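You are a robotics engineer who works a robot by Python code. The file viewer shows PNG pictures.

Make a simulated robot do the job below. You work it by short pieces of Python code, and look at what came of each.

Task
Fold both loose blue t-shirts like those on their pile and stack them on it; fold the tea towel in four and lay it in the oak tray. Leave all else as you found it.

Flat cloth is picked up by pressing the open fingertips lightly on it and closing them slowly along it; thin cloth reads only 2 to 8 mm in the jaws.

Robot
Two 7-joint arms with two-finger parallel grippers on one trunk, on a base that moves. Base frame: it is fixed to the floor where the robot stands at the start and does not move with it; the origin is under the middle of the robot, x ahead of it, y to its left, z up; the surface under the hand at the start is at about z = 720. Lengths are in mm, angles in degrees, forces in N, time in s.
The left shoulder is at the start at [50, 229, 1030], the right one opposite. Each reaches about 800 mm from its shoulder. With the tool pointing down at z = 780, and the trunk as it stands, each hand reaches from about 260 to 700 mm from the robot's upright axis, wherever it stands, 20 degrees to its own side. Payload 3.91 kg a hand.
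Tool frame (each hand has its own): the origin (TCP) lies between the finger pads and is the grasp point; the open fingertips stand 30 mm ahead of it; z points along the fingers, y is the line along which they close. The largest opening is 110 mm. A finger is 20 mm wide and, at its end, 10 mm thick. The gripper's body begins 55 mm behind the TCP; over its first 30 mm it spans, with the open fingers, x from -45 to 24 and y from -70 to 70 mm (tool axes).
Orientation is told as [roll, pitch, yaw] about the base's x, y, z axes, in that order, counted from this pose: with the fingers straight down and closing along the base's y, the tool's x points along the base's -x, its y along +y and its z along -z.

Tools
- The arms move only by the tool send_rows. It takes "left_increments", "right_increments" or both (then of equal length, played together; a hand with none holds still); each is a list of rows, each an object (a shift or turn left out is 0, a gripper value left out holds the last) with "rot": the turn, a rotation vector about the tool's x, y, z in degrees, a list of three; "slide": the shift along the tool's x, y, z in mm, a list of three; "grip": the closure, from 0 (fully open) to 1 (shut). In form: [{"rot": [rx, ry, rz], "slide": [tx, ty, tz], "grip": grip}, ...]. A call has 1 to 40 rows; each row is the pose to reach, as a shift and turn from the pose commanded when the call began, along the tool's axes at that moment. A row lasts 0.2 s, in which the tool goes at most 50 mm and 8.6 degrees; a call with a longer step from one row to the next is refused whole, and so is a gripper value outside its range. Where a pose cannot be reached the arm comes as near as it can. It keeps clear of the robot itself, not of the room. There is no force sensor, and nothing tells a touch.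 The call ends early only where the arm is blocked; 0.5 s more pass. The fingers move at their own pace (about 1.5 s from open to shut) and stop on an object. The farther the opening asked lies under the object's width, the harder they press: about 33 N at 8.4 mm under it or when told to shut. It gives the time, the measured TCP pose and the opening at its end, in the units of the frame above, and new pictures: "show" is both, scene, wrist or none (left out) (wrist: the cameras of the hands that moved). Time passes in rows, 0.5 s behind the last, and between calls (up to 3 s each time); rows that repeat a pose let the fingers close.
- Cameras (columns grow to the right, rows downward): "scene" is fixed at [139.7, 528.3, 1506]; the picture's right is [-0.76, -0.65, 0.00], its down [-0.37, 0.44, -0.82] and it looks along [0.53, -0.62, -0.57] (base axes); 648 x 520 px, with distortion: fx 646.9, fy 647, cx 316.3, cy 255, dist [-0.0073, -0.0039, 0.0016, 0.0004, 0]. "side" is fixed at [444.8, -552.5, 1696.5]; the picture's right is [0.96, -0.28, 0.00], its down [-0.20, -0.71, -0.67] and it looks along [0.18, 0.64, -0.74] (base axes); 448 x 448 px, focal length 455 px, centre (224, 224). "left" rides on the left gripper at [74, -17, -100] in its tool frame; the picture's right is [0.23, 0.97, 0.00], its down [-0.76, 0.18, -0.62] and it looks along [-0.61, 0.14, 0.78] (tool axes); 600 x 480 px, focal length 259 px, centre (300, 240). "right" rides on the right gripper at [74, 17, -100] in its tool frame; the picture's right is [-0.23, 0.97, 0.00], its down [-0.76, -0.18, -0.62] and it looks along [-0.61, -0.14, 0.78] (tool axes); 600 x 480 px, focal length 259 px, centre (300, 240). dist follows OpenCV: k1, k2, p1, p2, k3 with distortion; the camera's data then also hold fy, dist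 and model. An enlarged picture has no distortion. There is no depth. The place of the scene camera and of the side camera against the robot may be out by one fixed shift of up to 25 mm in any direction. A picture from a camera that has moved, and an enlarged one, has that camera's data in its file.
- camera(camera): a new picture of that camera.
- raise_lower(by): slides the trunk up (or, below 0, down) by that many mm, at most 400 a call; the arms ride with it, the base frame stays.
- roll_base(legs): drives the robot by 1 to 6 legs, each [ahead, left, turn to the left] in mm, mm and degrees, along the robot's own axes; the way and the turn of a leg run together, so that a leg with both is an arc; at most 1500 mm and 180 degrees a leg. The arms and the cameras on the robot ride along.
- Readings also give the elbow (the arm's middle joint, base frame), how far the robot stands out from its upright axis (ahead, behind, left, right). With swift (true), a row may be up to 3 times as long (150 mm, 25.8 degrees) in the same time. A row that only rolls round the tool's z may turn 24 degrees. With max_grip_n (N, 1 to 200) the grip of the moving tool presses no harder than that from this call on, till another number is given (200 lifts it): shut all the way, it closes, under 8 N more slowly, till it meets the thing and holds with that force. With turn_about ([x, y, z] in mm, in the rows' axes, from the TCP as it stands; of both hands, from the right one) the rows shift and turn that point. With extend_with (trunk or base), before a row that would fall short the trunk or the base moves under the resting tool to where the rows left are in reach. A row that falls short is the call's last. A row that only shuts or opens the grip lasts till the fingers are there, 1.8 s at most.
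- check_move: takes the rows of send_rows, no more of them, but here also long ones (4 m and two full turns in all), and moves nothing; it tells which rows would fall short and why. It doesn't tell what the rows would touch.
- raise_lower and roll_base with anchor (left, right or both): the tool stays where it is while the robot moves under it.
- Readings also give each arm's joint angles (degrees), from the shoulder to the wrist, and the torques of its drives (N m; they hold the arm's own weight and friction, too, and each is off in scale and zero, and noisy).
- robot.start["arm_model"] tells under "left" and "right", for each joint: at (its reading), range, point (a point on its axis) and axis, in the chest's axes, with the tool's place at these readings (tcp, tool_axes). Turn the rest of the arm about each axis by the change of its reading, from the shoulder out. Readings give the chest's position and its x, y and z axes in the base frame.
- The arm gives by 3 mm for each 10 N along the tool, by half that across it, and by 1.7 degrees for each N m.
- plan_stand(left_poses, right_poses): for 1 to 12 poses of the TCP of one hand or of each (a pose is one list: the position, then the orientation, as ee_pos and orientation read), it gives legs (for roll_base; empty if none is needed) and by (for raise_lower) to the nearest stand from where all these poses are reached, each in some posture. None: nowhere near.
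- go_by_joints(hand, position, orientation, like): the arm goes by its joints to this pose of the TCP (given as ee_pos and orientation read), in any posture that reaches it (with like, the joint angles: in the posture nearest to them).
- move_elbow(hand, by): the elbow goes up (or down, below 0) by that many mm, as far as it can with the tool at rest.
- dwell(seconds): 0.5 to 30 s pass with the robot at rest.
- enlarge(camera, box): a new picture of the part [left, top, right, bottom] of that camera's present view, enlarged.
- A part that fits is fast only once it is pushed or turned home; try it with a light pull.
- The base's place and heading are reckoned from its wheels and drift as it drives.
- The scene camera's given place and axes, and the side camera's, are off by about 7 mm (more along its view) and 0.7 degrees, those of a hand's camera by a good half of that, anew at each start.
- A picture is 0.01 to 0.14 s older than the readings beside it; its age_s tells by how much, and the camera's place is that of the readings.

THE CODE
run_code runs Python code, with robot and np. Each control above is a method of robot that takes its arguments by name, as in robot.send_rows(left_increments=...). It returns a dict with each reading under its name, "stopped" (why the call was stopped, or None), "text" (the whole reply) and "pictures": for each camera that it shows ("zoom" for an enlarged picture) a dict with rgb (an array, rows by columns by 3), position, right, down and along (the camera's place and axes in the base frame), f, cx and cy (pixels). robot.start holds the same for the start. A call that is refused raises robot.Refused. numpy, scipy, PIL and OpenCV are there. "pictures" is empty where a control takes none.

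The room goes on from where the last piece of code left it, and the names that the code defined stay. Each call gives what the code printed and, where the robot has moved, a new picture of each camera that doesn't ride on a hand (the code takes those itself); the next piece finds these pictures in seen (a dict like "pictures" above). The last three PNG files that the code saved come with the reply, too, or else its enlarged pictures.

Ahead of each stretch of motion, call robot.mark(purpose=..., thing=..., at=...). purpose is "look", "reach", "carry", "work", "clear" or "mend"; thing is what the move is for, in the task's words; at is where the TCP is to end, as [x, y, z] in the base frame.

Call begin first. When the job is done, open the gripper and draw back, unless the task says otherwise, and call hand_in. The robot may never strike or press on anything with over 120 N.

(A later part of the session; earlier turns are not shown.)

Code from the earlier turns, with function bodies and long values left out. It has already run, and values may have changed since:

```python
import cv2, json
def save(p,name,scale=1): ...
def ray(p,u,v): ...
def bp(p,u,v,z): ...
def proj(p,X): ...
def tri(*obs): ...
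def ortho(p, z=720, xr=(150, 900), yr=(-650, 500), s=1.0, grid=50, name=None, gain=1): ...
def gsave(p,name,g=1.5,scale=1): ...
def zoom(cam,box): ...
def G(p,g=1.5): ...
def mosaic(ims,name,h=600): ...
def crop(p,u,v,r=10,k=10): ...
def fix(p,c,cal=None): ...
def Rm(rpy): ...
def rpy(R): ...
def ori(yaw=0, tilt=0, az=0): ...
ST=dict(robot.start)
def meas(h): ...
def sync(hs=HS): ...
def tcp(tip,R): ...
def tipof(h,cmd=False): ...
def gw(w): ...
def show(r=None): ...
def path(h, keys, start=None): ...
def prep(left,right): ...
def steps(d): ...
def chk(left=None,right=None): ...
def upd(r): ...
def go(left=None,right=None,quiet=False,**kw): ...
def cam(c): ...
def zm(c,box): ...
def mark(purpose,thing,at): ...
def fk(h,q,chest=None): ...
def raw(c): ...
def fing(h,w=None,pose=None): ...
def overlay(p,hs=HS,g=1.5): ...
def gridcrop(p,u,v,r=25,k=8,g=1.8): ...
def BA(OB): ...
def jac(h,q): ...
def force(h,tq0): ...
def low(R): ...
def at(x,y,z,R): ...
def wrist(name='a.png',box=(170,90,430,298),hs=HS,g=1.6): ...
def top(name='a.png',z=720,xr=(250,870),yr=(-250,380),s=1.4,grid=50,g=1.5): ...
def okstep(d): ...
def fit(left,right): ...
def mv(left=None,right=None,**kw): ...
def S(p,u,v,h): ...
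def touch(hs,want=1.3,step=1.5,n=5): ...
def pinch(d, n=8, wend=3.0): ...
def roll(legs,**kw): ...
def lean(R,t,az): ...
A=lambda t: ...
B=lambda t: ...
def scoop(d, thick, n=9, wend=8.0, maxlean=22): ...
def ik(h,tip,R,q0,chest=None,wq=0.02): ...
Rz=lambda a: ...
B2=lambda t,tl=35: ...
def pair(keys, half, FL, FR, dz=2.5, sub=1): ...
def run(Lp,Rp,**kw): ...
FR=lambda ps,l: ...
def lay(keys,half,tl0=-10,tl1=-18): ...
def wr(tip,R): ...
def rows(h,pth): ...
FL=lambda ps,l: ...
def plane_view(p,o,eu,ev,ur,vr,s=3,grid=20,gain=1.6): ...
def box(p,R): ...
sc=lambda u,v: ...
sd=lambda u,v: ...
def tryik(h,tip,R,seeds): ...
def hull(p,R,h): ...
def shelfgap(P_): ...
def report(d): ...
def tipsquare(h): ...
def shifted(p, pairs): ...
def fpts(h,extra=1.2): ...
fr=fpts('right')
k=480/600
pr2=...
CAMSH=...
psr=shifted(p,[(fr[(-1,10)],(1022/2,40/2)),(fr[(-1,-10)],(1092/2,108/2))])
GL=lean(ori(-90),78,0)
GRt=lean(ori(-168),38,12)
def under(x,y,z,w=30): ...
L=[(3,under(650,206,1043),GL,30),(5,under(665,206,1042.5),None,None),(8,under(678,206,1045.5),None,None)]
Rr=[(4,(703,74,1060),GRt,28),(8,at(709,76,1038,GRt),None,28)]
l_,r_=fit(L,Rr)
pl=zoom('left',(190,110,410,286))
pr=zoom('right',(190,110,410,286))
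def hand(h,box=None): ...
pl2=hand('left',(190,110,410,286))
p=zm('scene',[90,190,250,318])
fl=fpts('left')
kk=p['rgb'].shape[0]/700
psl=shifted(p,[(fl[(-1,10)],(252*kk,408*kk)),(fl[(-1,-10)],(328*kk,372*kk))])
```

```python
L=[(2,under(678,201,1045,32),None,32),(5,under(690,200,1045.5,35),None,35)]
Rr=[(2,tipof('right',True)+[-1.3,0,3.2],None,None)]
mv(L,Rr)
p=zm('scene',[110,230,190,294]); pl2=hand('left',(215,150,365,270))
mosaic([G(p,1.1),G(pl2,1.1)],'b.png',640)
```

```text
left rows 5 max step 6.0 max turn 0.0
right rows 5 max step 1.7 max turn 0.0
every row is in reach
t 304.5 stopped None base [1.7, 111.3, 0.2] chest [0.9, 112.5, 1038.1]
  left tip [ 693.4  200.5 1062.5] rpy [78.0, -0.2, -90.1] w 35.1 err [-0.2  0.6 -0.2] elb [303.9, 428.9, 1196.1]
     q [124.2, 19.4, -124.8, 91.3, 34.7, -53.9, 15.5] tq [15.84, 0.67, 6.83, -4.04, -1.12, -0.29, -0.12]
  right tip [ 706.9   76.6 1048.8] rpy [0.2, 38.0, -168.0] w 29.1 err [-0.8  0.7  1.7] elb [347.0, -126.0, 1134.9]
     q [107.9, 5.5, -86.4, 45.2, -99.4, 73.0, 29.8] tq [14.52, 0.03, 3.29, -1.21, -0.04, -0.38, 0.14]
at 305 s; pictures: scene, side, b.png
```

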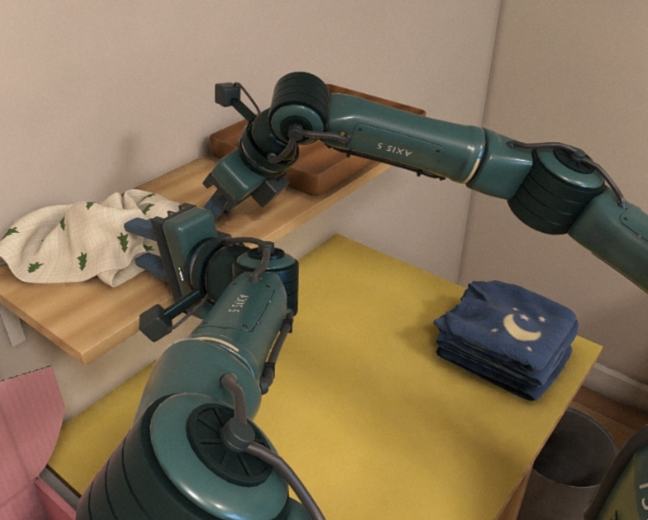

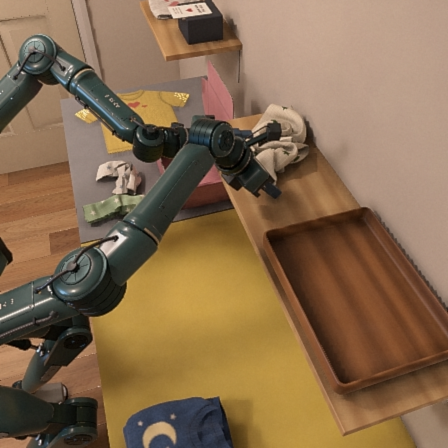

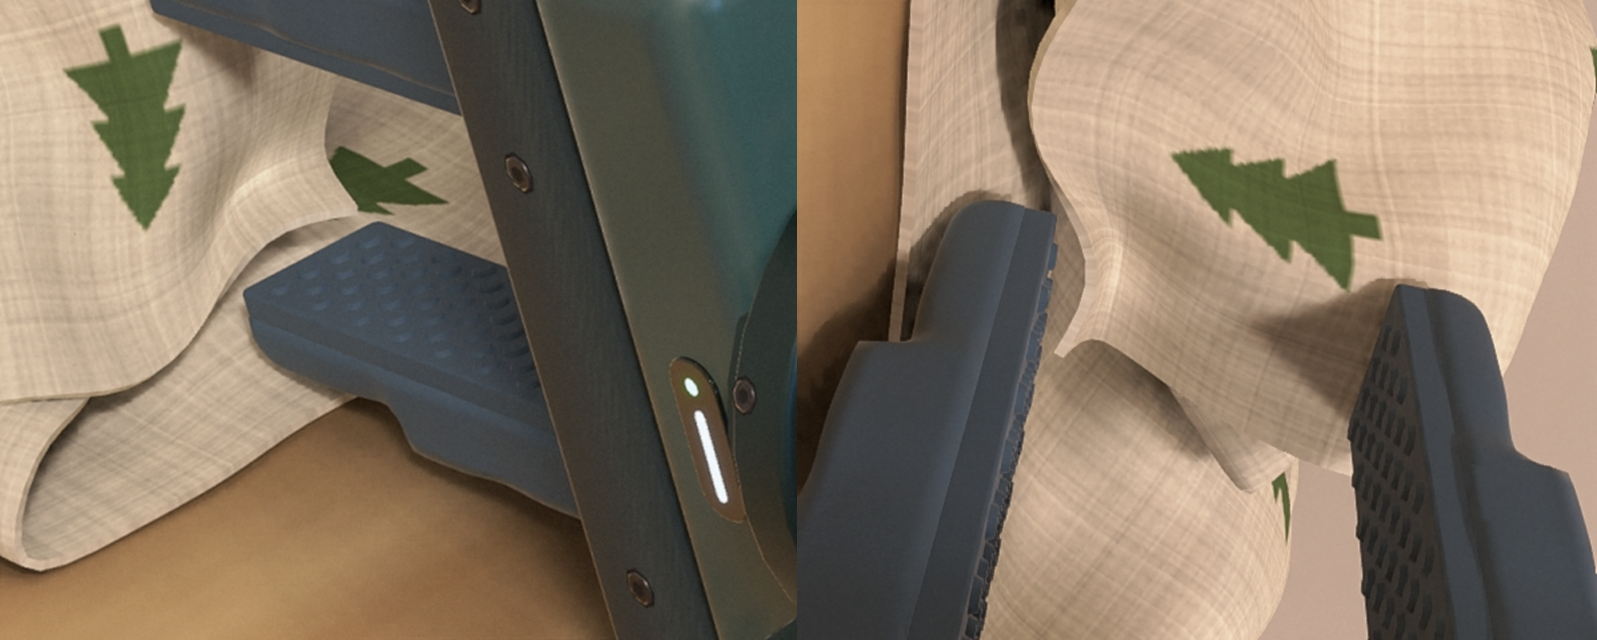

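```python
fl=fpts('left'); kk=p['rgb'].shape[0]/640
psl=shifted(p,[(fl[(-1,10)],(244*kk,291*kk)),(fl[(-1,-10)],(377*kk,221*kk))])
for nm,a,b in [('corner',(1058-797,355),(357,212)),('arch top',(1088-797,265),(275,240)),('left leg',(1040-797,165),(205,320)),('tree tip',(1172-797,155),(146,230)),('trunk',(1378-797,226),(112,27)),('long edge bend',(1105-797,340),(330,160)),('long edge up',(1200-797,410),(330,100))]:
    print(nm,tri(S(pl2,*a,640),S(psl,*b,640)))
print([ (k_,v.round(1)) for k_,v in fl.items()])
mosaic([G(zm('side',[222,120,282,180]),1.1),G(hand('right',(0,0,300,240)),1.1)],'b.png',700)
```

```text
shift [-0.2 11.6 -9.3] [0.  0.4 0.1]
corner (array([ 687.9,  194. , 1047.7]), [0.0, 0.0])
arch top (array([ 689.1,  205. , 1048.8]), [0.2, 0.2])
left leg (array([ 690.7,  214.3, 1041.8]), [0.4, 0.4])
tree tip (array([ 695.3,  217.3, 1054. ]), [0.1, 0.1])
trunk (array([ 702.8,  212.6, 1076.6]), [0.3, 0.3])
long edge bend (array([ 695.2,  192.4, 1051. ]), [0.4, 0.4])
long edge up (array([ 686.9,  194.6, 1064.5]), [0.8, 0.8])
[((-1, -10), array([ 689. ,  190.5, 1044.3])), ((-1, 10), array([ 689.1,  210.5, 1044.2])), ((1, -10), array([ 696.8,  190.6, 1080.9])), ((1, 10), array([ 696.9,  210.6, 1080.9]))]
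at 305 s; pictures: b.png
```

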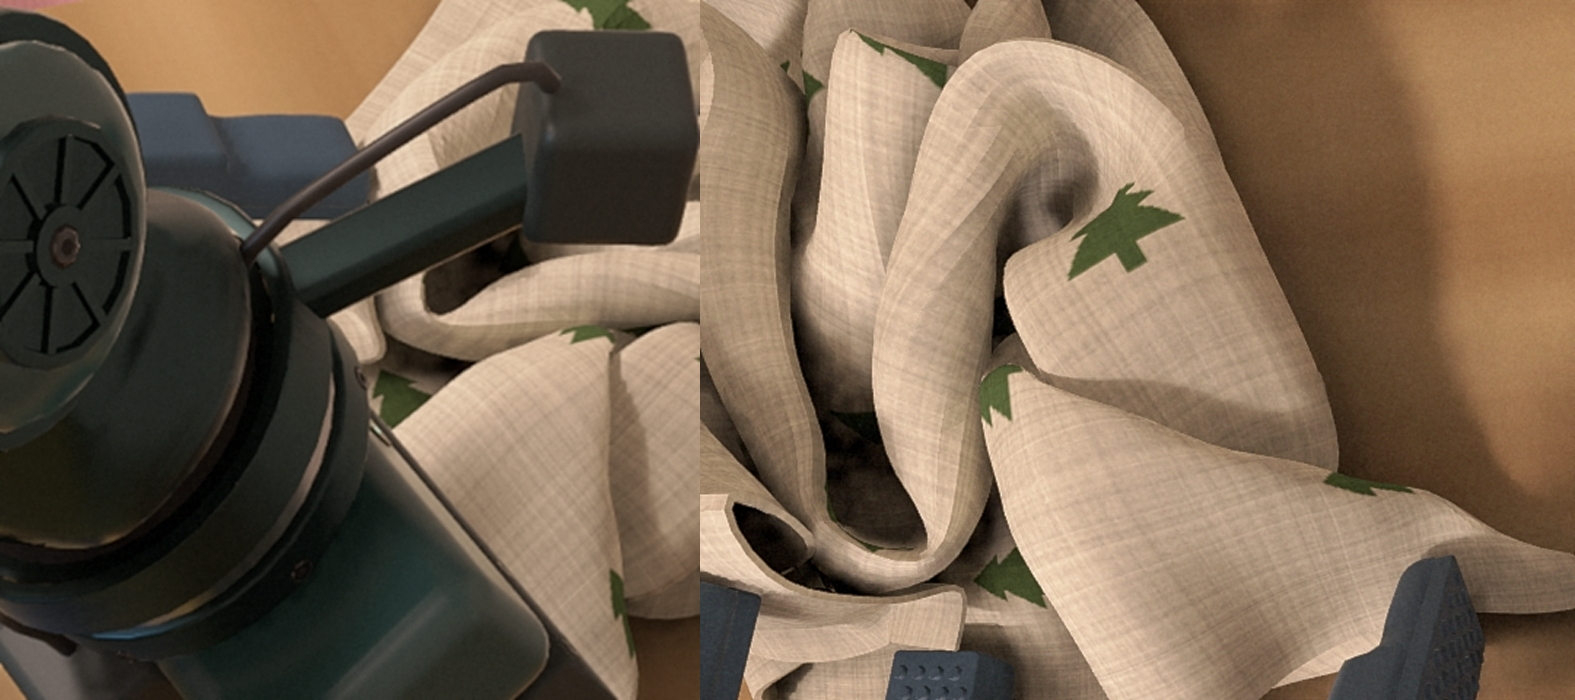

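```python
mark('mend','tea towel corner slipped off the left fingertip',(660,198,1065))
GL=lean(ori(-90),80,0)
mv([(2,under(688,198,1041.5,40),GL,40),(4,under(685,197,1041,40),None,40)])
p=zm('scene',[110,230,190,294]); pl2=hand('left',(215,150,365,270))
mosaic([G(p,1.1),G(pl2,1.1)],'b.png',640)
```

```text
left rows 4 max step 2.3 max turn 1.0
every row is in reach
t 305.5 stopped None base [1.7, 111.3, 0.2] chest [0.9, 112.4, 1039.1]
  left tip [ 689.2  198.2 1063.4] rpy [80.2, 0.1, -90.1] w 39.5 err [0.7 1.2 2.6] elb [304.1, 427.9, 1197.0]
     q [124.3, 19.1, -125.6, 92.9, 31.2, -55.8, 18.6] tq [13.18, 0.28, 5.63, -2.5, -0.22, -0.01, -0.09]
  right tip [ 706.8   76.6 1048.7] rpy [0.2, 38.1, -168.0] w 29.1 err [-0.9  0.7  1.6] elb [347.0, -127.0, 1135.0]
     q [107.8, 5.6, -86.5, 45.3, -99.5, 72.9, 29.8] tq [14.7, 0.05, 3.19, -1.13, 0.0, -0.27, 0.15]
at 306 s; pictures: scene, side, b.png
```

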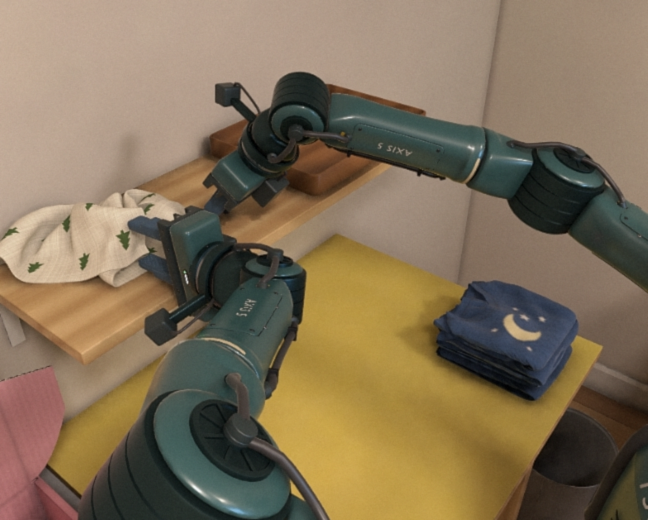

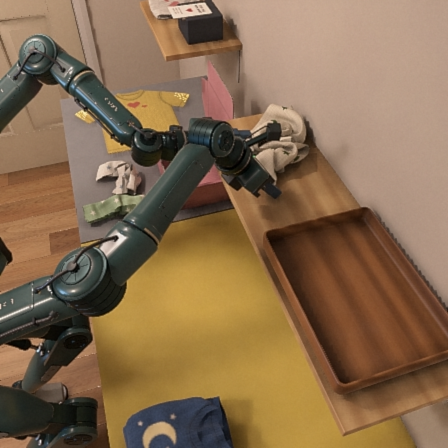

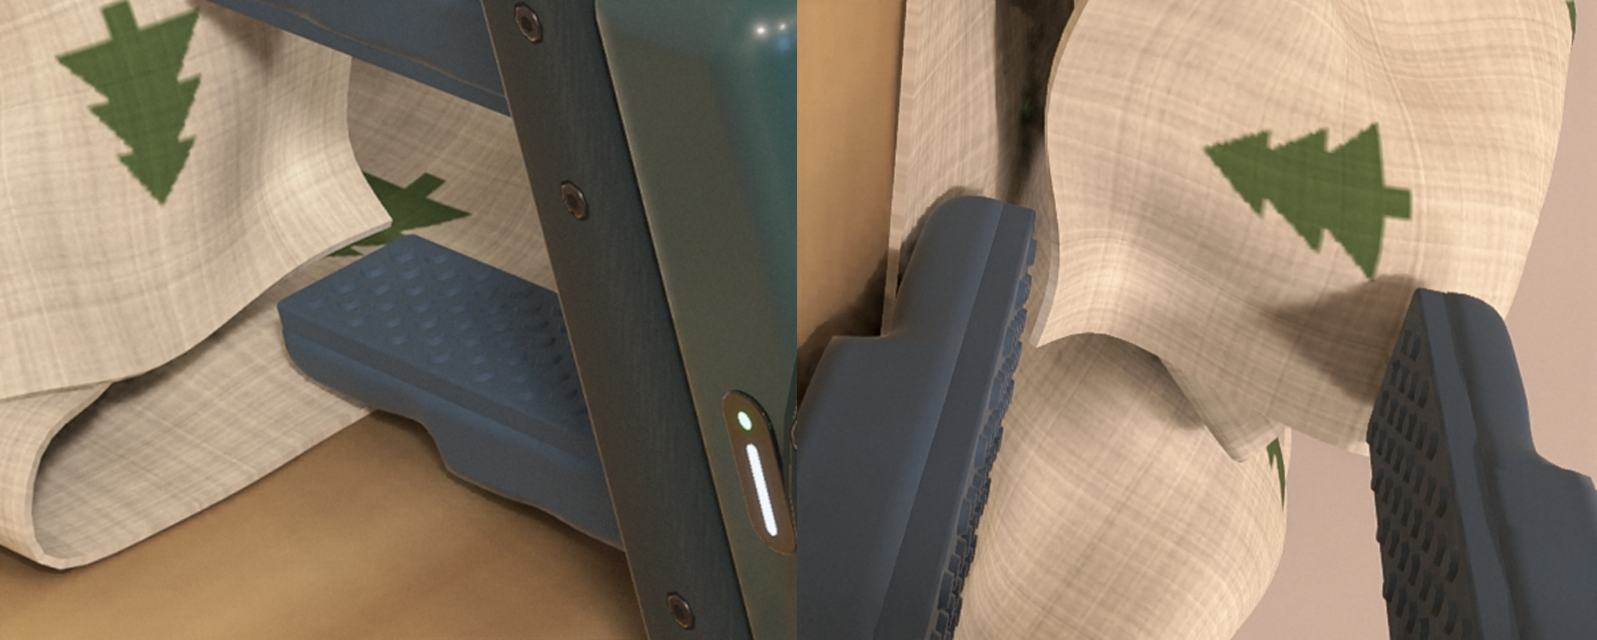

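```python
mv([(1,under(684,199,1045,40),None,None),(4,under(672,201,1047,40),None,None),(8,under(668,201,1068,38),None,38)])
p=zm('scene',[110,225,190,289]); pl2=hand('left',(215,150,365,270))
mosaic([G(p,1.1),G(pl2,1.1)],'b.png',640)
```

```text
left rows 8 max step 6.9 max turn 0.0
every row is in reach
t 307.7 stopped None base [1.7, 111.3, 0.2] chest [1.1, 112.4, 1039.0]
  left tip [ 671.9  201.5 1086.9] rpy [80.1, -0.1, -90.1] w 38.2 err [0.5 0.6 0.2] elb [291.0, 438.8, 1210.9]
     q [127.7, 21.3, -124.1, 96.5, 34.3, -57.0, 16.2] tq [14.62, -0.17, 6.78, -4.22, -1.14, -0.33, -0.09]
  right tip [ 706.9   76.6 1048.8] rpy [0.2, 38.0, -168.0] w 29.1 err [-0.8  0.7  1.7] elb [347.0, -127.0, 1135.0]
     q [107.9, 5.6, -86.5, 45.3, -99.5, 72.9, 29.8] tq [14.43, -0.03, 3.09, -1.31, -0.07, -0.38, 0.13]
at 308 s; pictures: scene, side, b.png
```

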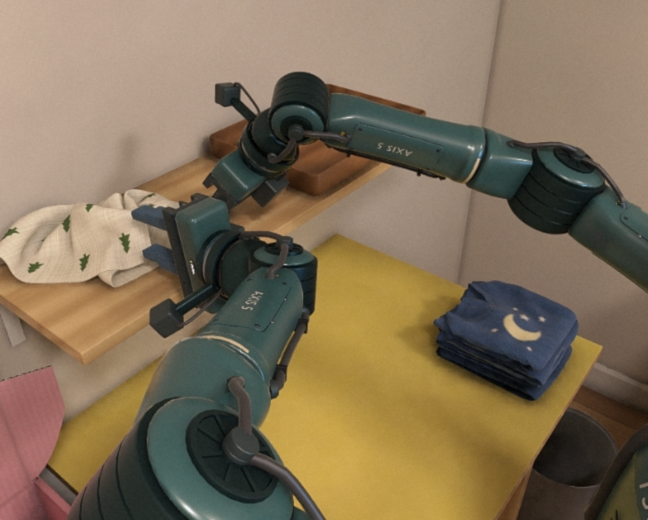

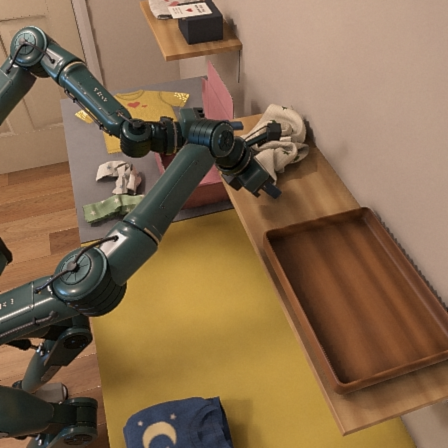

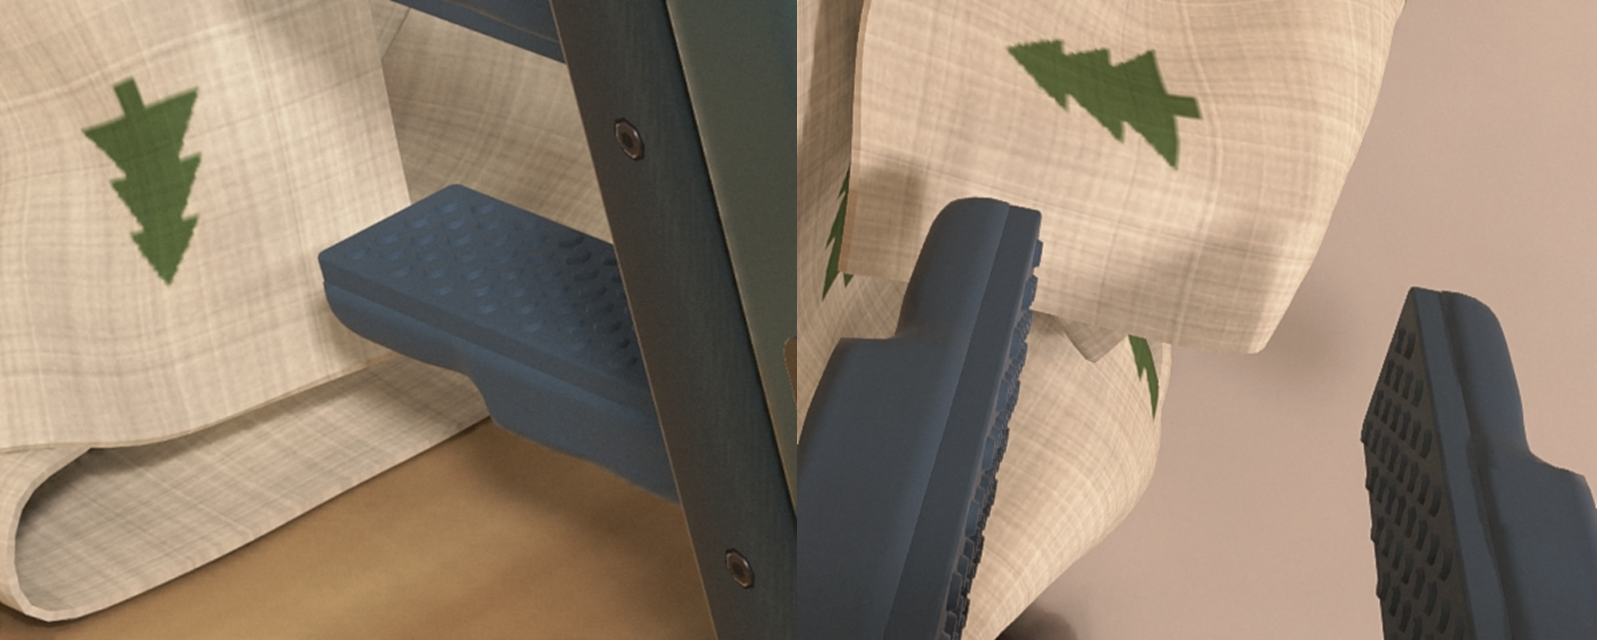

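```python
mark('reach','corner of the tea towel',(704,88,1073))
scoop({'right':102},2.0,n=7,wend=3.,maxlean=12)
pr=zoom('right',(215,130,365,250))
mosaic([G(pr,1.2)],'c.png',640)
pf=cam('scene'); pg=cam('side')
for X in [(450,50,1270),(450,50,980),(450,50,850),(450,50,760),(480,0,1270),(480,0,850)]: print(X,proj(pf,np.array(X,float)).round(),proj(pg,np.array(X,float)).round())
```

```text
right rows 10 max step 1.8 max turn 3.7
every row is in reach
t 309.8 stopped None base [1.7, 111.3, 0.2] chest [1.0, 112.1, 1039.0]
  left tip [ 671.7  201.1 1086.6] rpy [80.1, -0.1, -90.1] w 38.2 err [ 0.3  0.2 -0.1] elb [291.0, 439.1, 1210.2]
     q [127.7, 21.3, -124.1, 96.6, 34.3, -57.0, 16.3] tq [15.15, 0.34, 6.82, -4.37, -1.08, -0.28, -0.14]
  right tip [ 704.8   86.2 1050.2] rpy [-14.8, 37.4, -177.2] w 2.3 err [-0.4 -1.9  3.3] elb [349.0, -143.9, 1123.9]
     q [105.4, 8.8, -81.6, 47.1, -95.2, 69.5, 32.6] tq [13.47, -2.44, 3.7, 0.2, 0.63, -0.6, 0.16]
(450, 50, 1270) [387.  96.] [131. 121.]
(450, 50, 980) [371. 331.] [154. 240.]
(450, 50, 850) [366. 407.] [161. 277.]
(450, 50, 760) [363. 451.] [165. 299.]
(480, 0, 1270) [392.  75.] [156. 137.]
(480, 0, 850) [371. 374.] [179. 292.]
at 310 s; pictures: scene, side, c.png
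```

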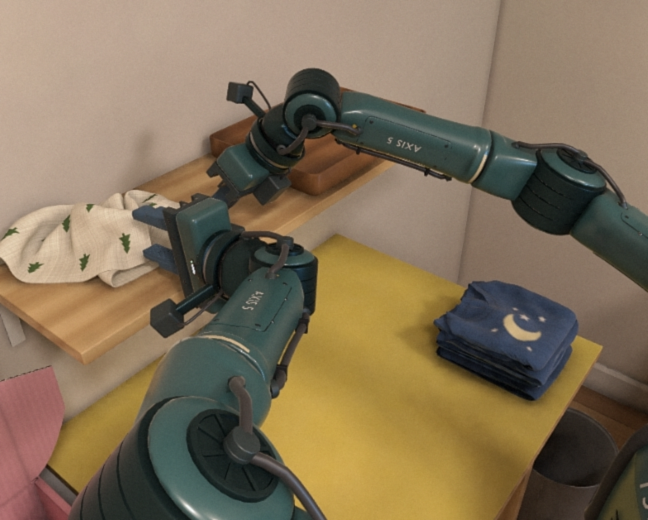

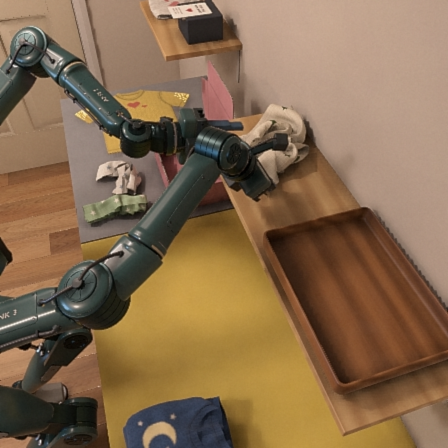

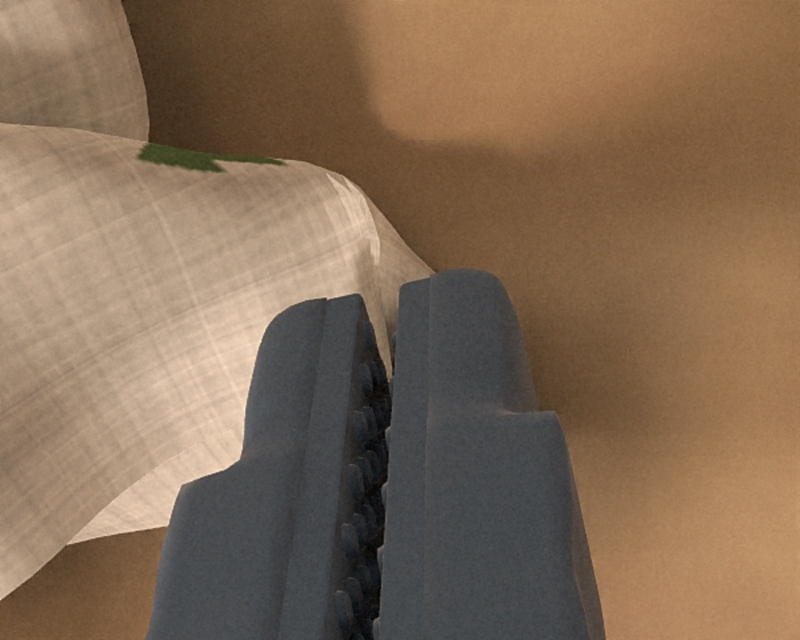

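```python
mark('carry','tea towel off the shelf',(470,20,1275))
RH=lean(ori(-175),45,8)
Rr=[(2,(703,84,1066),None,None),(6,(680,50,1130),RH,None),(10,(640,10,1185),None,None)]
L=[(6,(620,225,1088),None,40),(10,(585,245,1085),lean(ori(-100),76,-10),None)]
l_,r_=fit(L,Rr); report(prep(l_,r_)[0])
mv(L,Rr)
mosaic([G(hand('left'),1.2),G(hand('right'),1.2)],'c.png',600)
mosaic([G(zm('scene',[0,80,330,344]),1.1),G(zm('side',[190,80,330,220]),1.1)],'b.png',720)
```

```text
left shelf gap [27, 27, 27, 28, 28, 28, 29, 34, 39, 42]
right shelf gap [7, 19, 34, 51, 70, 87, 103, 121, 136, 142]
hands gap [36, 47, 52, 56, 64, 75, 96, 120, 141, 151]
left rows 10 max step 13.9 max turn 3.2
right rows 10 max step 26.0 max turn 4.1
every row is in reach
t 312.9 stopped None base [1.7, 111.3, 0.2] chest [1.5, 112.6, 1038.0]
  left tip [ 585.2  245.5 1084.9] rpy [76.0, 0.0, -100.0] w 39.3 err [ 0.2  0.5 -0.1] elb [226.0, 535.0, 1207.0]
     q [136.6, 41.5, -124.7, 119.1, 35.7, -51.2, 8.2] tq [12.1, -2.27, 6.95, -4.13, -0.92, -0.08, -0.19]
  right tip [ 640.1   11.1 1184.8] rpy [-3.1, 44.8, -176.3] w 2.3 err [ 0.1  1.1 -0.1] elb [306.1, -202.1, 1193.9]
     q [121.0, 19.6, -82.7, 63.3, -98.5, 82.7, 40.3] tq [14.21, -0.57, 4.63, -2.26, -0.47, -0.46, 0.11]
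at 313 s; pictures: scene, side, c.png, b.png
```

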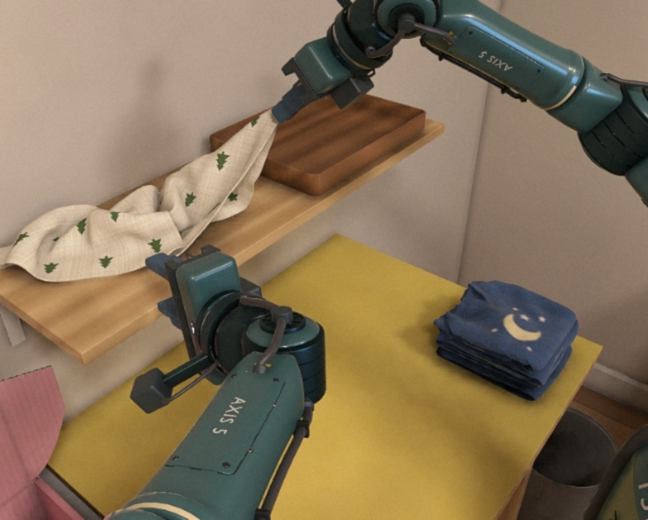

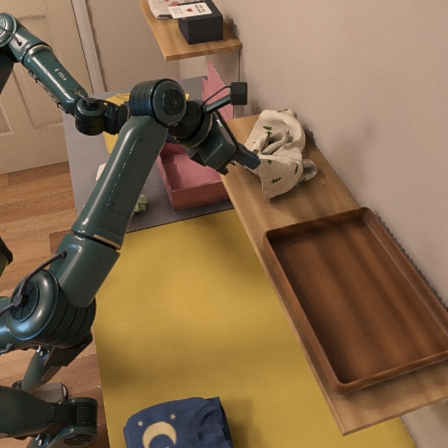

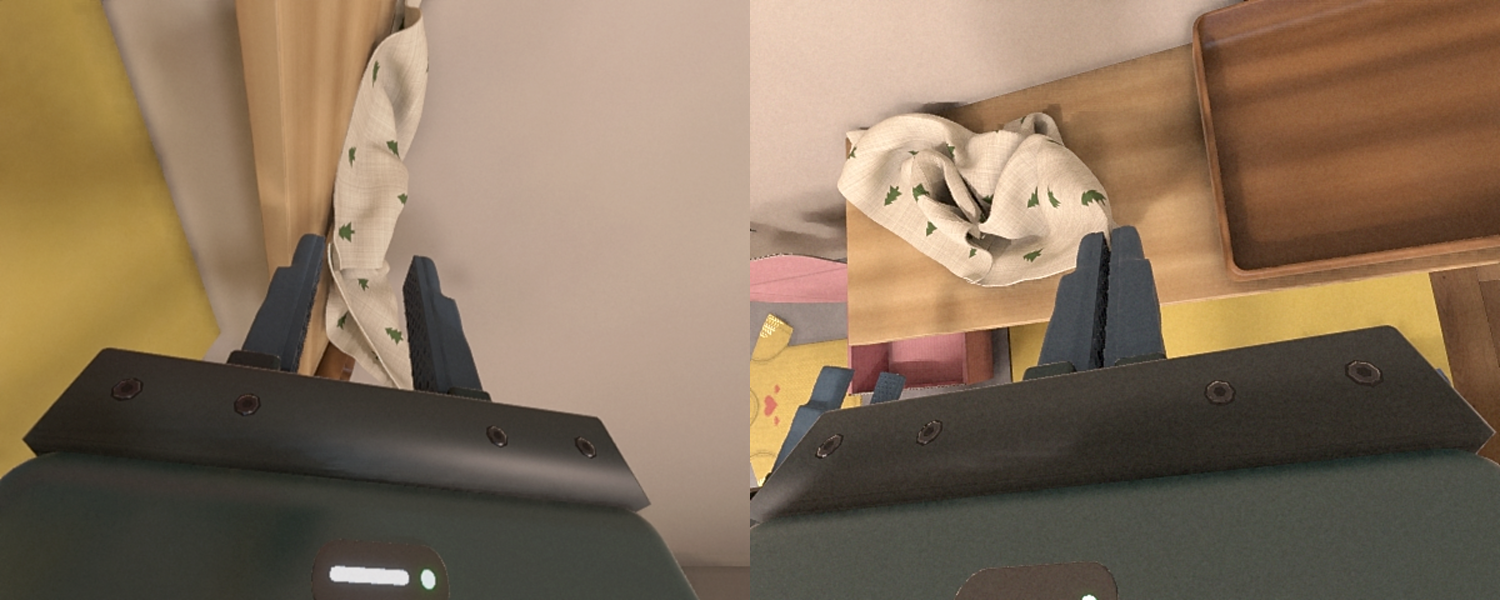

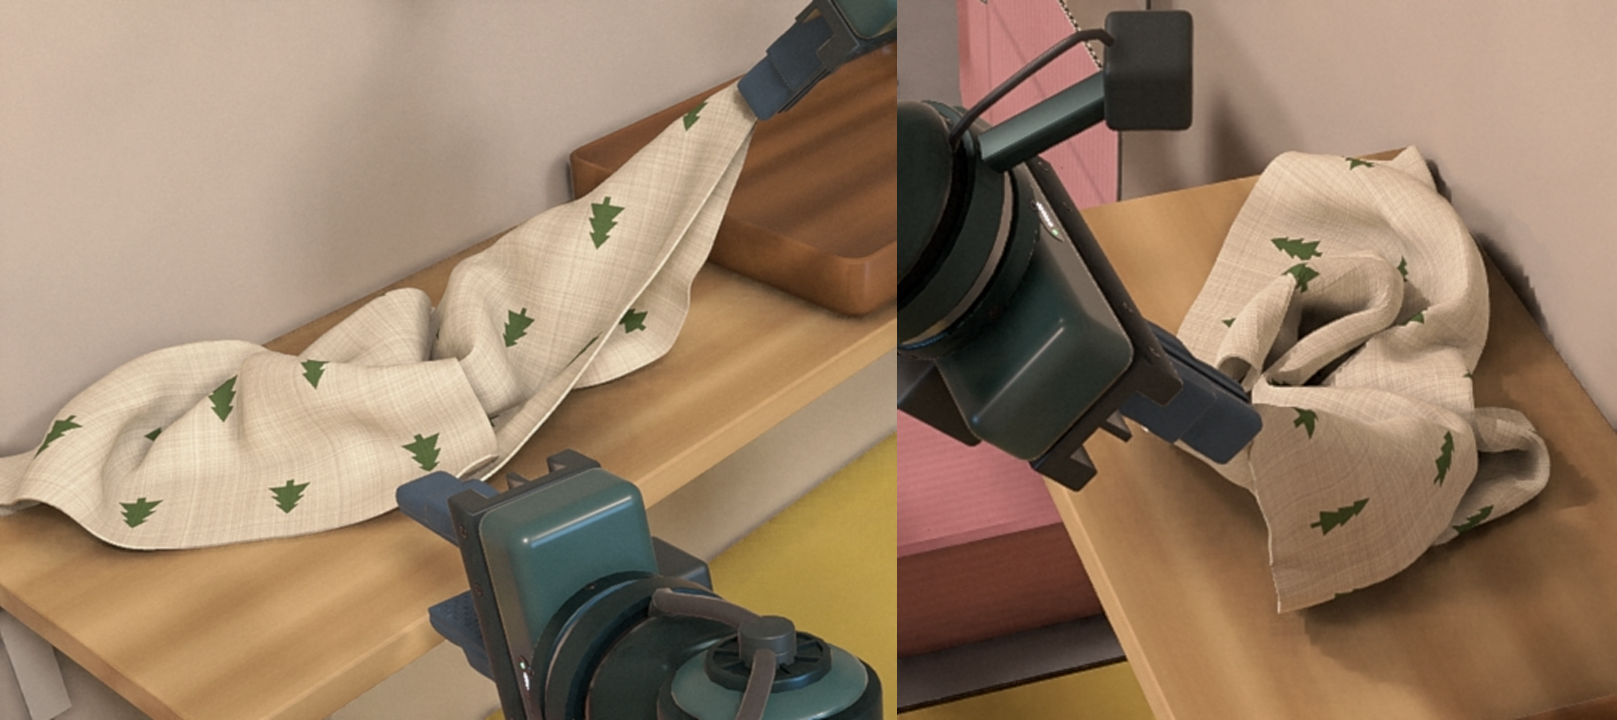

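```python
RH=lean(ori(-180),58,8)
Rr=[(6,(600,-5,1270),lean(ori(-178),52,8),None),(12,(545,0,1310),RH,None),(20,(470,10,1300),None,None)]
L=[(8,(490,290,1060),lean(ori(-100),66,-25),None),(20,(430,270,950),lean(ori(-90),62,-70),45)]
l_,r_=fit(L,Rr); report(prep(l_,r_)[0])
mv(L,Rr)
mosaic([G(hand('left'),1.2),G(hand('right'),1.2)],'c.png',600)
mosaic([G(zm('scene',[220,40,520,500]),1.1),G(zm('side',[60,90,300,340]),1.1)],'b.png',800)
```

```text
left shelf gap [44, 51, 62, 76, 92, 103, 111, 116, 119, 123, 126, 131, 136, 141, 147, 144, 142, 140, 139, 138]
right shelf gap [146, 159, 176, 196, 213, 226, 236, 247, 256, 265, 272, 276, 279, 282, 285, 289, 292, 295, 297, 298]
hands gap [157, 171, 190, 212, 233, 250, 263, 272, 280, 289, 298, 307, 317, 327, 338, 349, 359, 368, 376, 378]
left rows 20 max step 18.4 max turn 5.1
right rows 20 max step 21.1 max turn 1.5
every row is in reach
t 317.5 stopped None base [1.7, 111.3, 0.2] chest [1.5, 112.6, 1038.5]
  left tip [429.5 270.5 950.4] rpy [33.3, -56.2, -108.0] w 45.2 err [-0.6  0.5  0.2] elb [127.9, 640.9, 1070.0]
     q [119.4, 77.8, -119.5, 122.1, 139.0, -35.3, -72.2] tq [8.88, -3.31, 7.92, -1.0, 0.33, 0.61, -0.05]
  right tip [ 469.5   11.3 1300. ] rpy [-12.7, 57.0, 172.9] w 2.3 err [-0.5  1.3  0. ] elb [233.1, -257.0, 1247.0]
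     q [138.0, 30.6, -75.6, 91.0, -94.8, 93.7, 63.0] tq [9.4, -1.48, 3.65, -4.23, -0.73, -0.41, 0.09]
at 318 s; pictures: scene, side, c.png, b.png
```

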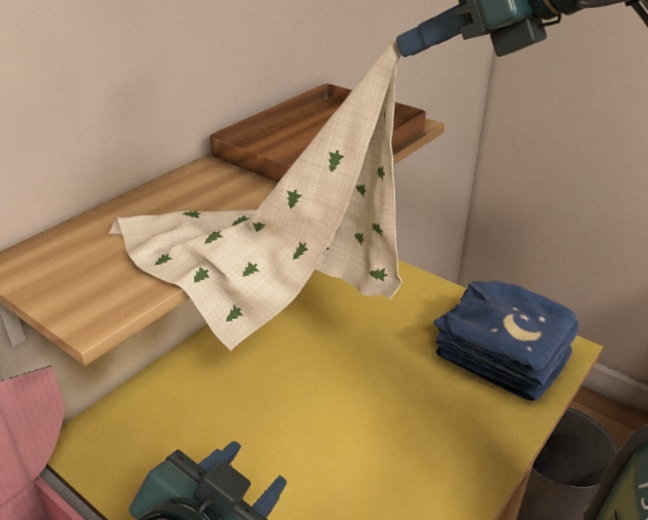

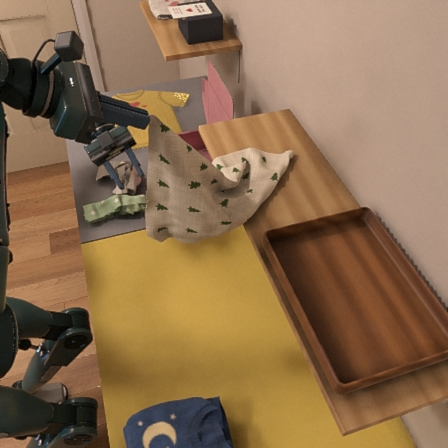

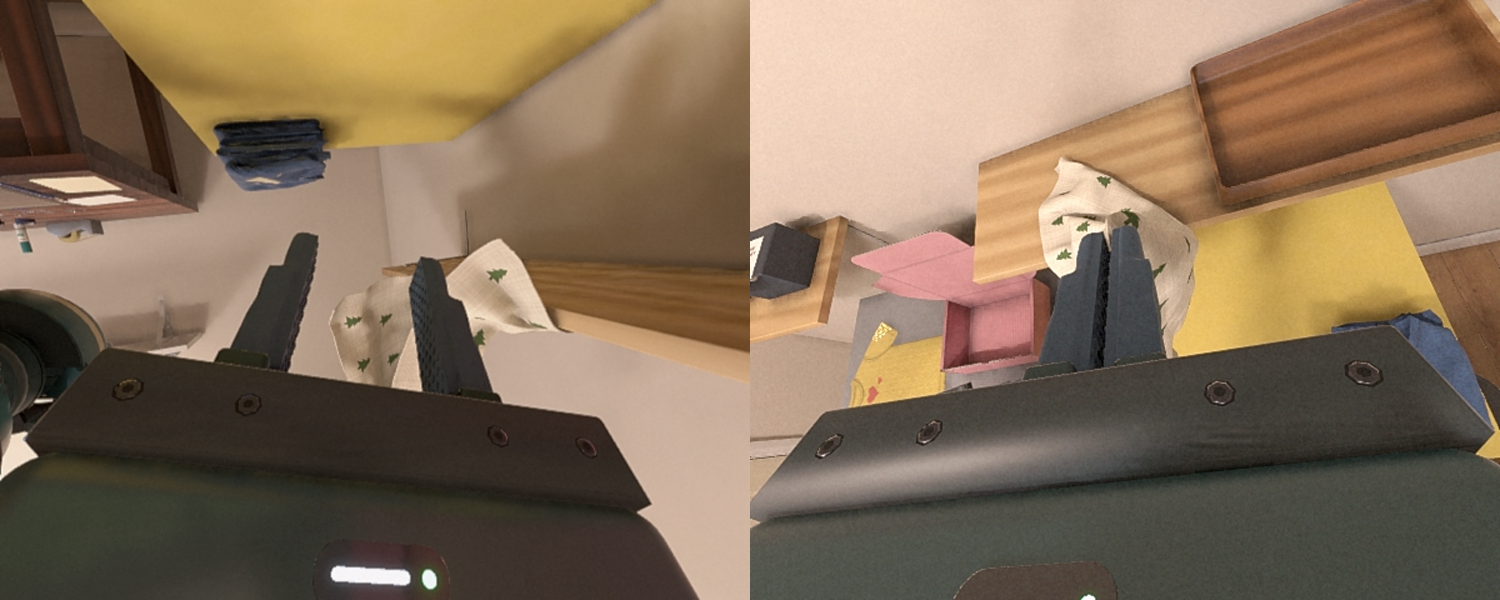

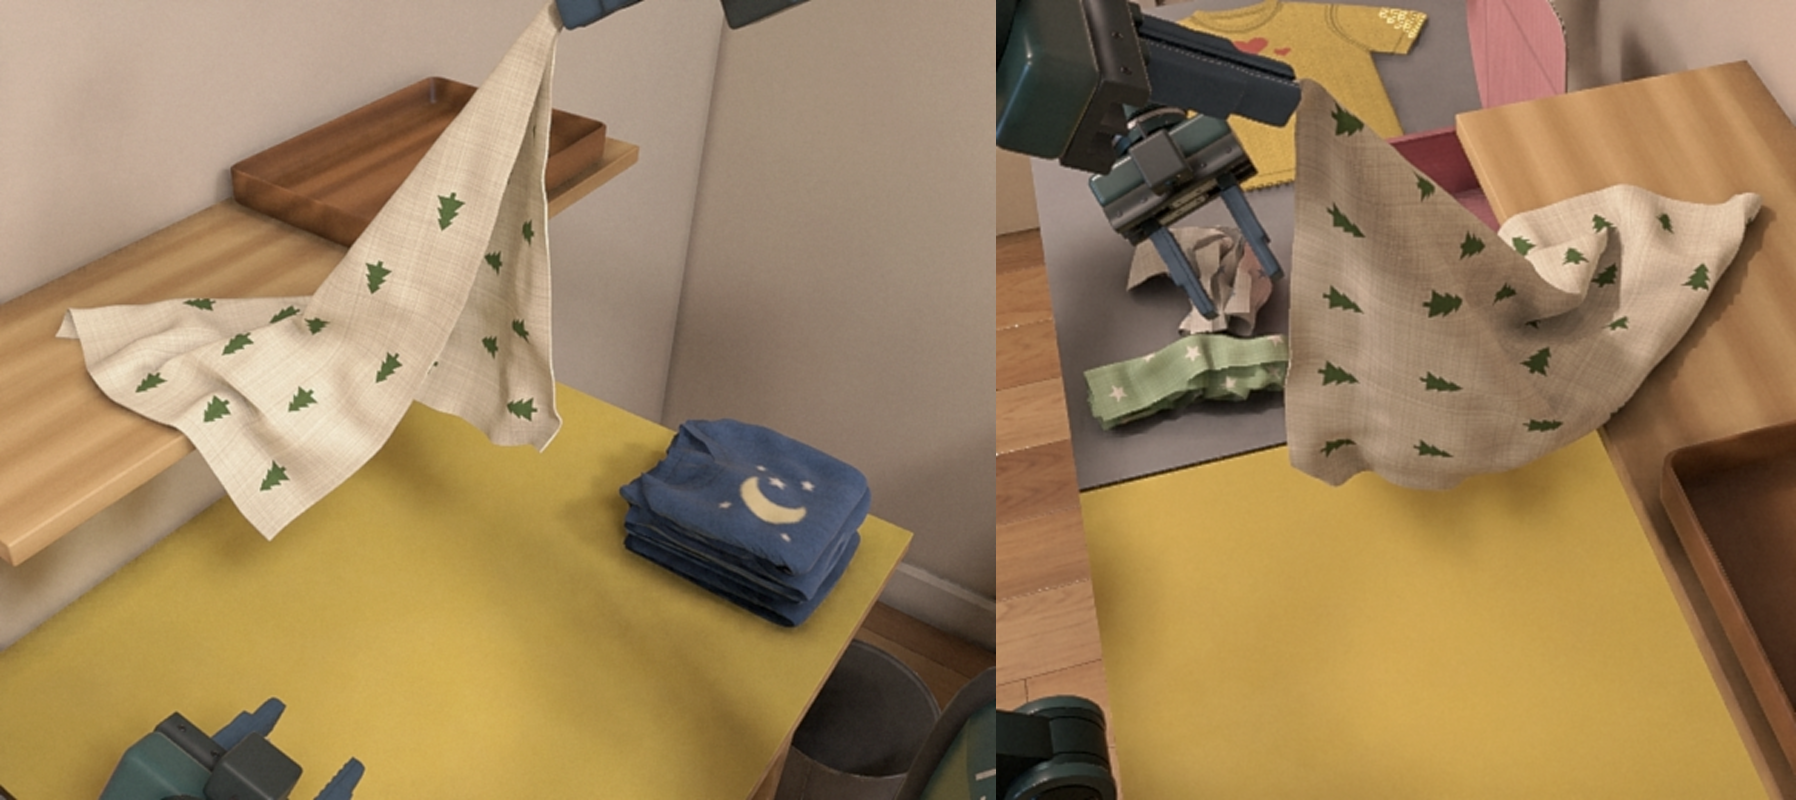

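```python
p=zm('scene',[150,240,350,400]); pl2=hand('left',(320,170,470,290))
mosaic([G(p,1.0),G(pl2,1.2)],'b.png',640)
pfull=cam('scene'); im=np.ascontiguousarray(G(zm('scene',[190,420,310,516]),1.4)); pz=zm('scene',[190,420,310,516])
for k_,q in fpts('left').items():
    u,v=proj(pz,q); cv2.circle(im,(int(u),int(v)),3,(255,0,0),-1); cv2.putText(im,str(k_),(int(u)+4,int(v)),0,0.4,(255,0,0),1)
mosaic([im],'a.png',780)
```

```text
at 319 s; pictures: b.png, a.png
```

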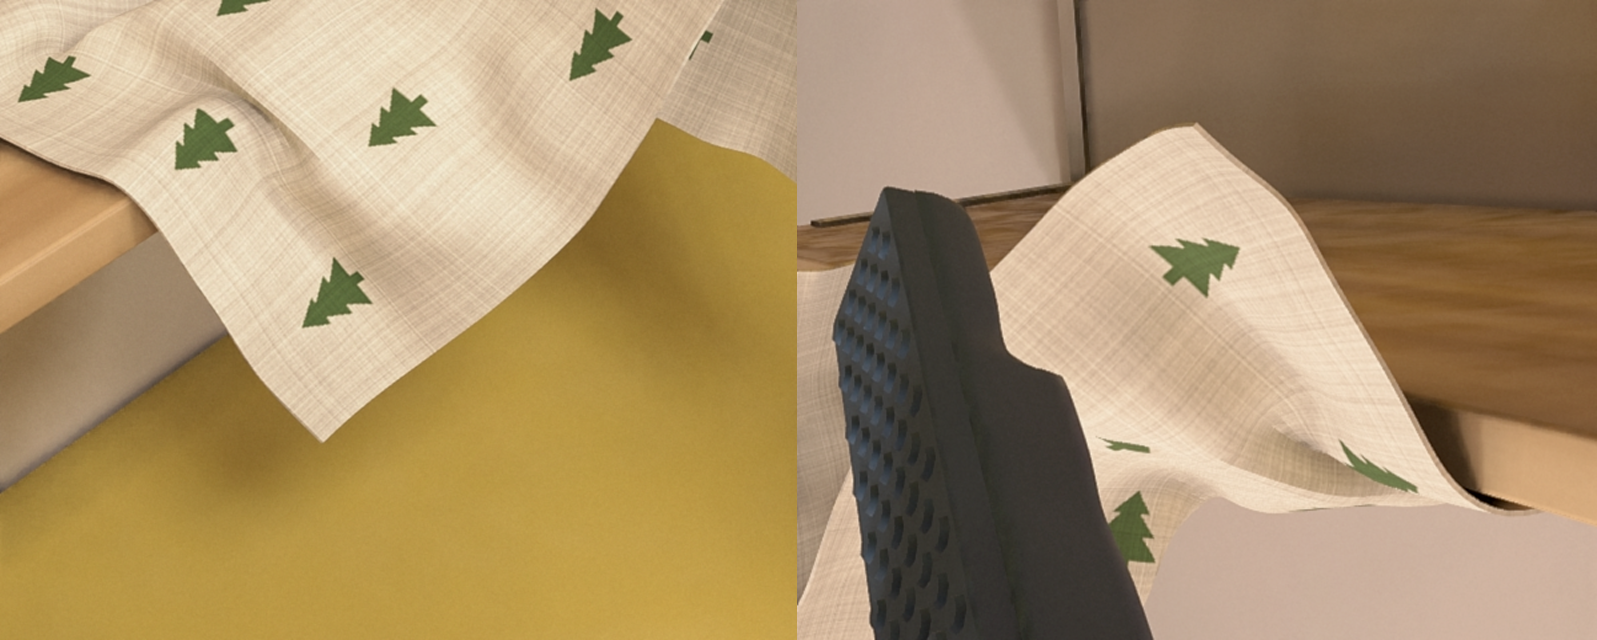

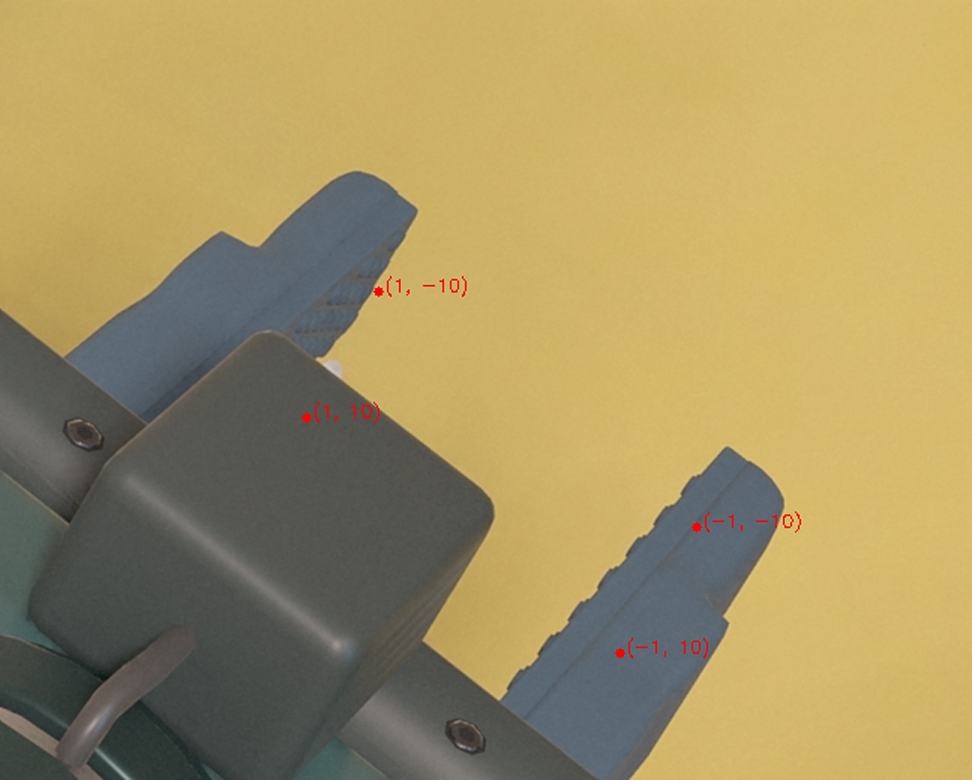

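```python
fl=fpts('left'); kk=pz['rgb'].shape[0]/780
q_=shifted(pz,[(fl[(1,-10)],(417*kk,210*kk)),(fl[(-1,-10)],(727*kk,447*kk))])
psl=dict(p); psl['position']=np.array(p['position'])+np.array([0,11.6,-9.2])
pts={}
for nm,a,b in [('corner',(1196-797,124),(323,441)),('tree tip',(1239-797,248),(303,326)),('trunk',(1168-797,280),(361,275)),('tree l',(1208-797,296),(336,258)),('tree r',(1151-797,246),(372,299)),('tree2 tip',(1417-797,490),(175,168)),('short bend',(1290-797,207),(262,380)),('long',(1060-797,197),(480,320))]:
    X,e=tri(S(pl2,*a,640),S(psl,*b,640)); pts[nm]=X; print(nm,X,e)
print(meas('left')[1].round(2))
```

```text
shift [-2.1  8.3 -5.5] [0.2 0.4 0.2]
corner [565.9 180.3 953.7] [0.3, 0.3]
tree tip [583.4 169.3 981.3] [0.2, 0.2]
trunk [580.2 148.3 989.4] [0.1, 0.1]
tree l [587.9 151.4 993.8] [0.5, 0.5]
tree r [577.  147.5 981.3] [0.1, 0.1]
tree2 tip [ 612.   186.8 1036. ] [0.0, 0.0]
short bend [582.8 186.6 972. ] [0.6, 0.6]
long [562.4 124.3 968.1] [5.4, 5.4]
[[ 0.17  0.94  0.31]
 [ 0.53  0.18 -0.83]
 [-0.83  0.31 -0.46]]
at 319 s; pictures: none, as the robot has not moved
```

```python
unit=lambda v:np.array(v,float)/np.linalg.norm(v)
def frame(z,y):
    z=unit(z); y=np.array(y,float); y=unit(y-z*(y@z)); return np.stack([np.cross(y,z),y,z],1)
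GL=frame((0.22,-0.96,0.17),(0.80,-0.18,-0.57)); print(GL.round(2))
tgt=np.array([571.,159,967])
prh=hand('right'); psd=cam('side')
print('box top corners',tri(S(prh,942-750,366,600),(psd,168,193)),tri(S(prh,942-750,308,600),(psd,153,138)))
L=[(6,(505,255,950),frame((0.3,-0.93,-0.1),(0.92,0.2,-0.25)),50),(11,tgt-55*GL[:,2],GL,50)]
l_,_=fit(L,None); r=chk(l_,None); d=prep(l_,None)[0]; report(d)
print(hull(tcp(tgt,GL),GL,'left').round(0)[:24].tolist(), shelfgap(hull(tcp(tgt,GL),GL,'left')))
print(ik('left',tgt,GL,np.array(ST['left_joint angles'])))
```

```text
[[-0.6   0.77  0.22]
 [-0.27  0.06 -0.96]
 [-0.75 -0.63  0.17]]
box top corners (array([493.3, 292.8, 987.7]), [88.6, 88.6]) (array([ 503.6,  225.5, 1137.4]), [33.9, 33.9])
left rows 11 max step 18.5 max turn 7.7
every row is in reach
left shelf gap [135, 126, 108, 88, 71, 62, 56, 57, 64, 60, 58]
[[525.0, 248.0, 1031.0], [519.0, 277.0, 1026.0], [579.0, 253.0, 986.0], [573.0, 282.0, 981.0], [633.0, 257.0, 942.0], [627.0, 286.0, 937.0], [484.0, 230.0, 979.0], [477.0, 258.0, 974.0], [538.0, 234.0, 934.0], [531.0, 263.0, 929.0], [592.0, 239.0, 890.0], [585.0, 267.0, 885.0], [528.0, 322.0, 1002.0], [515.0, 380.0, 992.0], [506.0, 418.0, 985.0], [597.0, 328.0, 945.0], [584.0, 385.0, 935.0], [575.0, 424.0, 928.0], [474.0, 298.0, 934.0], [461.0, 355.0, 924.0], [452.0, 394.0, 917.0], [544.0, 303.0, 877.0], [530.0, 361.0, 867.0], [522.0, 399.0, 860.0]] 44.6877153148184
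(array([ 57.,  40., -58.,  83., 163., -42., -53.]), 0.0, array([[  51.,  277., 1038.],
       [  51.,  342., 1038.],
       [ 111.,  401.,  999.],
       [ 266.,  526.,  911.],
       [ 356.,  486.,  911.],
       [ 523.,  370.,  930.],
       [ 535.,  317.,  939.]]))
at 319 s; pictures: scene, side
```

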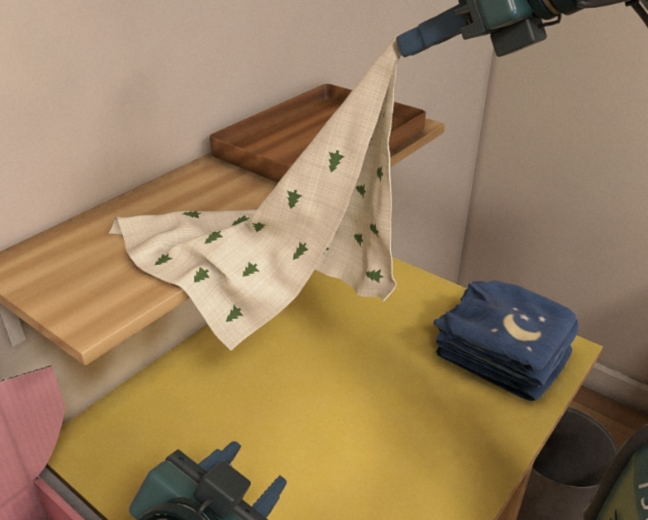

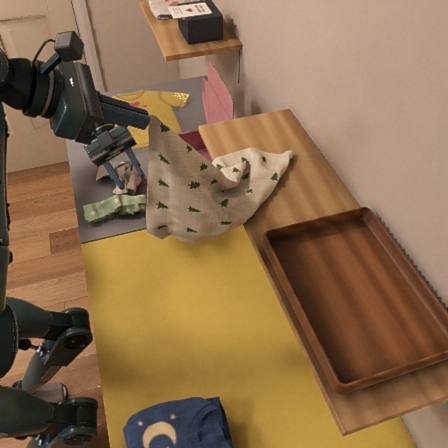

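```python
b0=bp(psd,174,210,720); print(b0.round(),[(h_,proj(psd,b0+[0,0,h_]).round()) for h_ in (60,90,120)])
hbox=min(range(40,200,5),key=lambda h_:np.linalg.norm(proj(psd,b0+[0,0,h_])-[168,191])); print('box height',hbox)
assert hbox<125
mark('reach','second corner of the tea towel',tcp(tgt,GL))
go(l_,None)
p=zm('scene',[170,270,310,382]); pl2=hand('left',(190,110,410,286))
mosaic([G(p,1.0),G(pl2,1.2)],'b.png',640)
```

```text
[533. 368. 720.] [(60, array([172., 195.])), (90, array([171., 188.])), (120, array([170., 180.]))]
box height 80
t 321.5 stopped None base [1.7, 111.3, 0.2] chest [1.5, 112.6, 1038.0]
  left tip [559.2 212.1 957.8] rpy [-105.1, -48.8, 24.3] w 49.1 err [0.3 0.3 0.2] elb [239.0, 552.0, 908.0]
     q [52.4, 45.6, -53.7, 83.5, 163.7, -48.4, -53.3] tq [13.62, 2.8, 8.25, 2.53, 0.97, 0.07, -0.14]
  right tip [ 469.7   11.4 1300.2] rpy [-12.7, 57.1, 173.0] w 2.3 err [-0.3  1.3  0.2] elb [233.9, -257.1, 1247.0]
     q [137.9, 30.5, -75.4, 90.8, -94.9, 93.9, 62.8] tq [8.99, -0.64, 3.66, -3.75, -0.77, -0.42, 0.17]
at 321 s; pictures: scene, side, b.png
```

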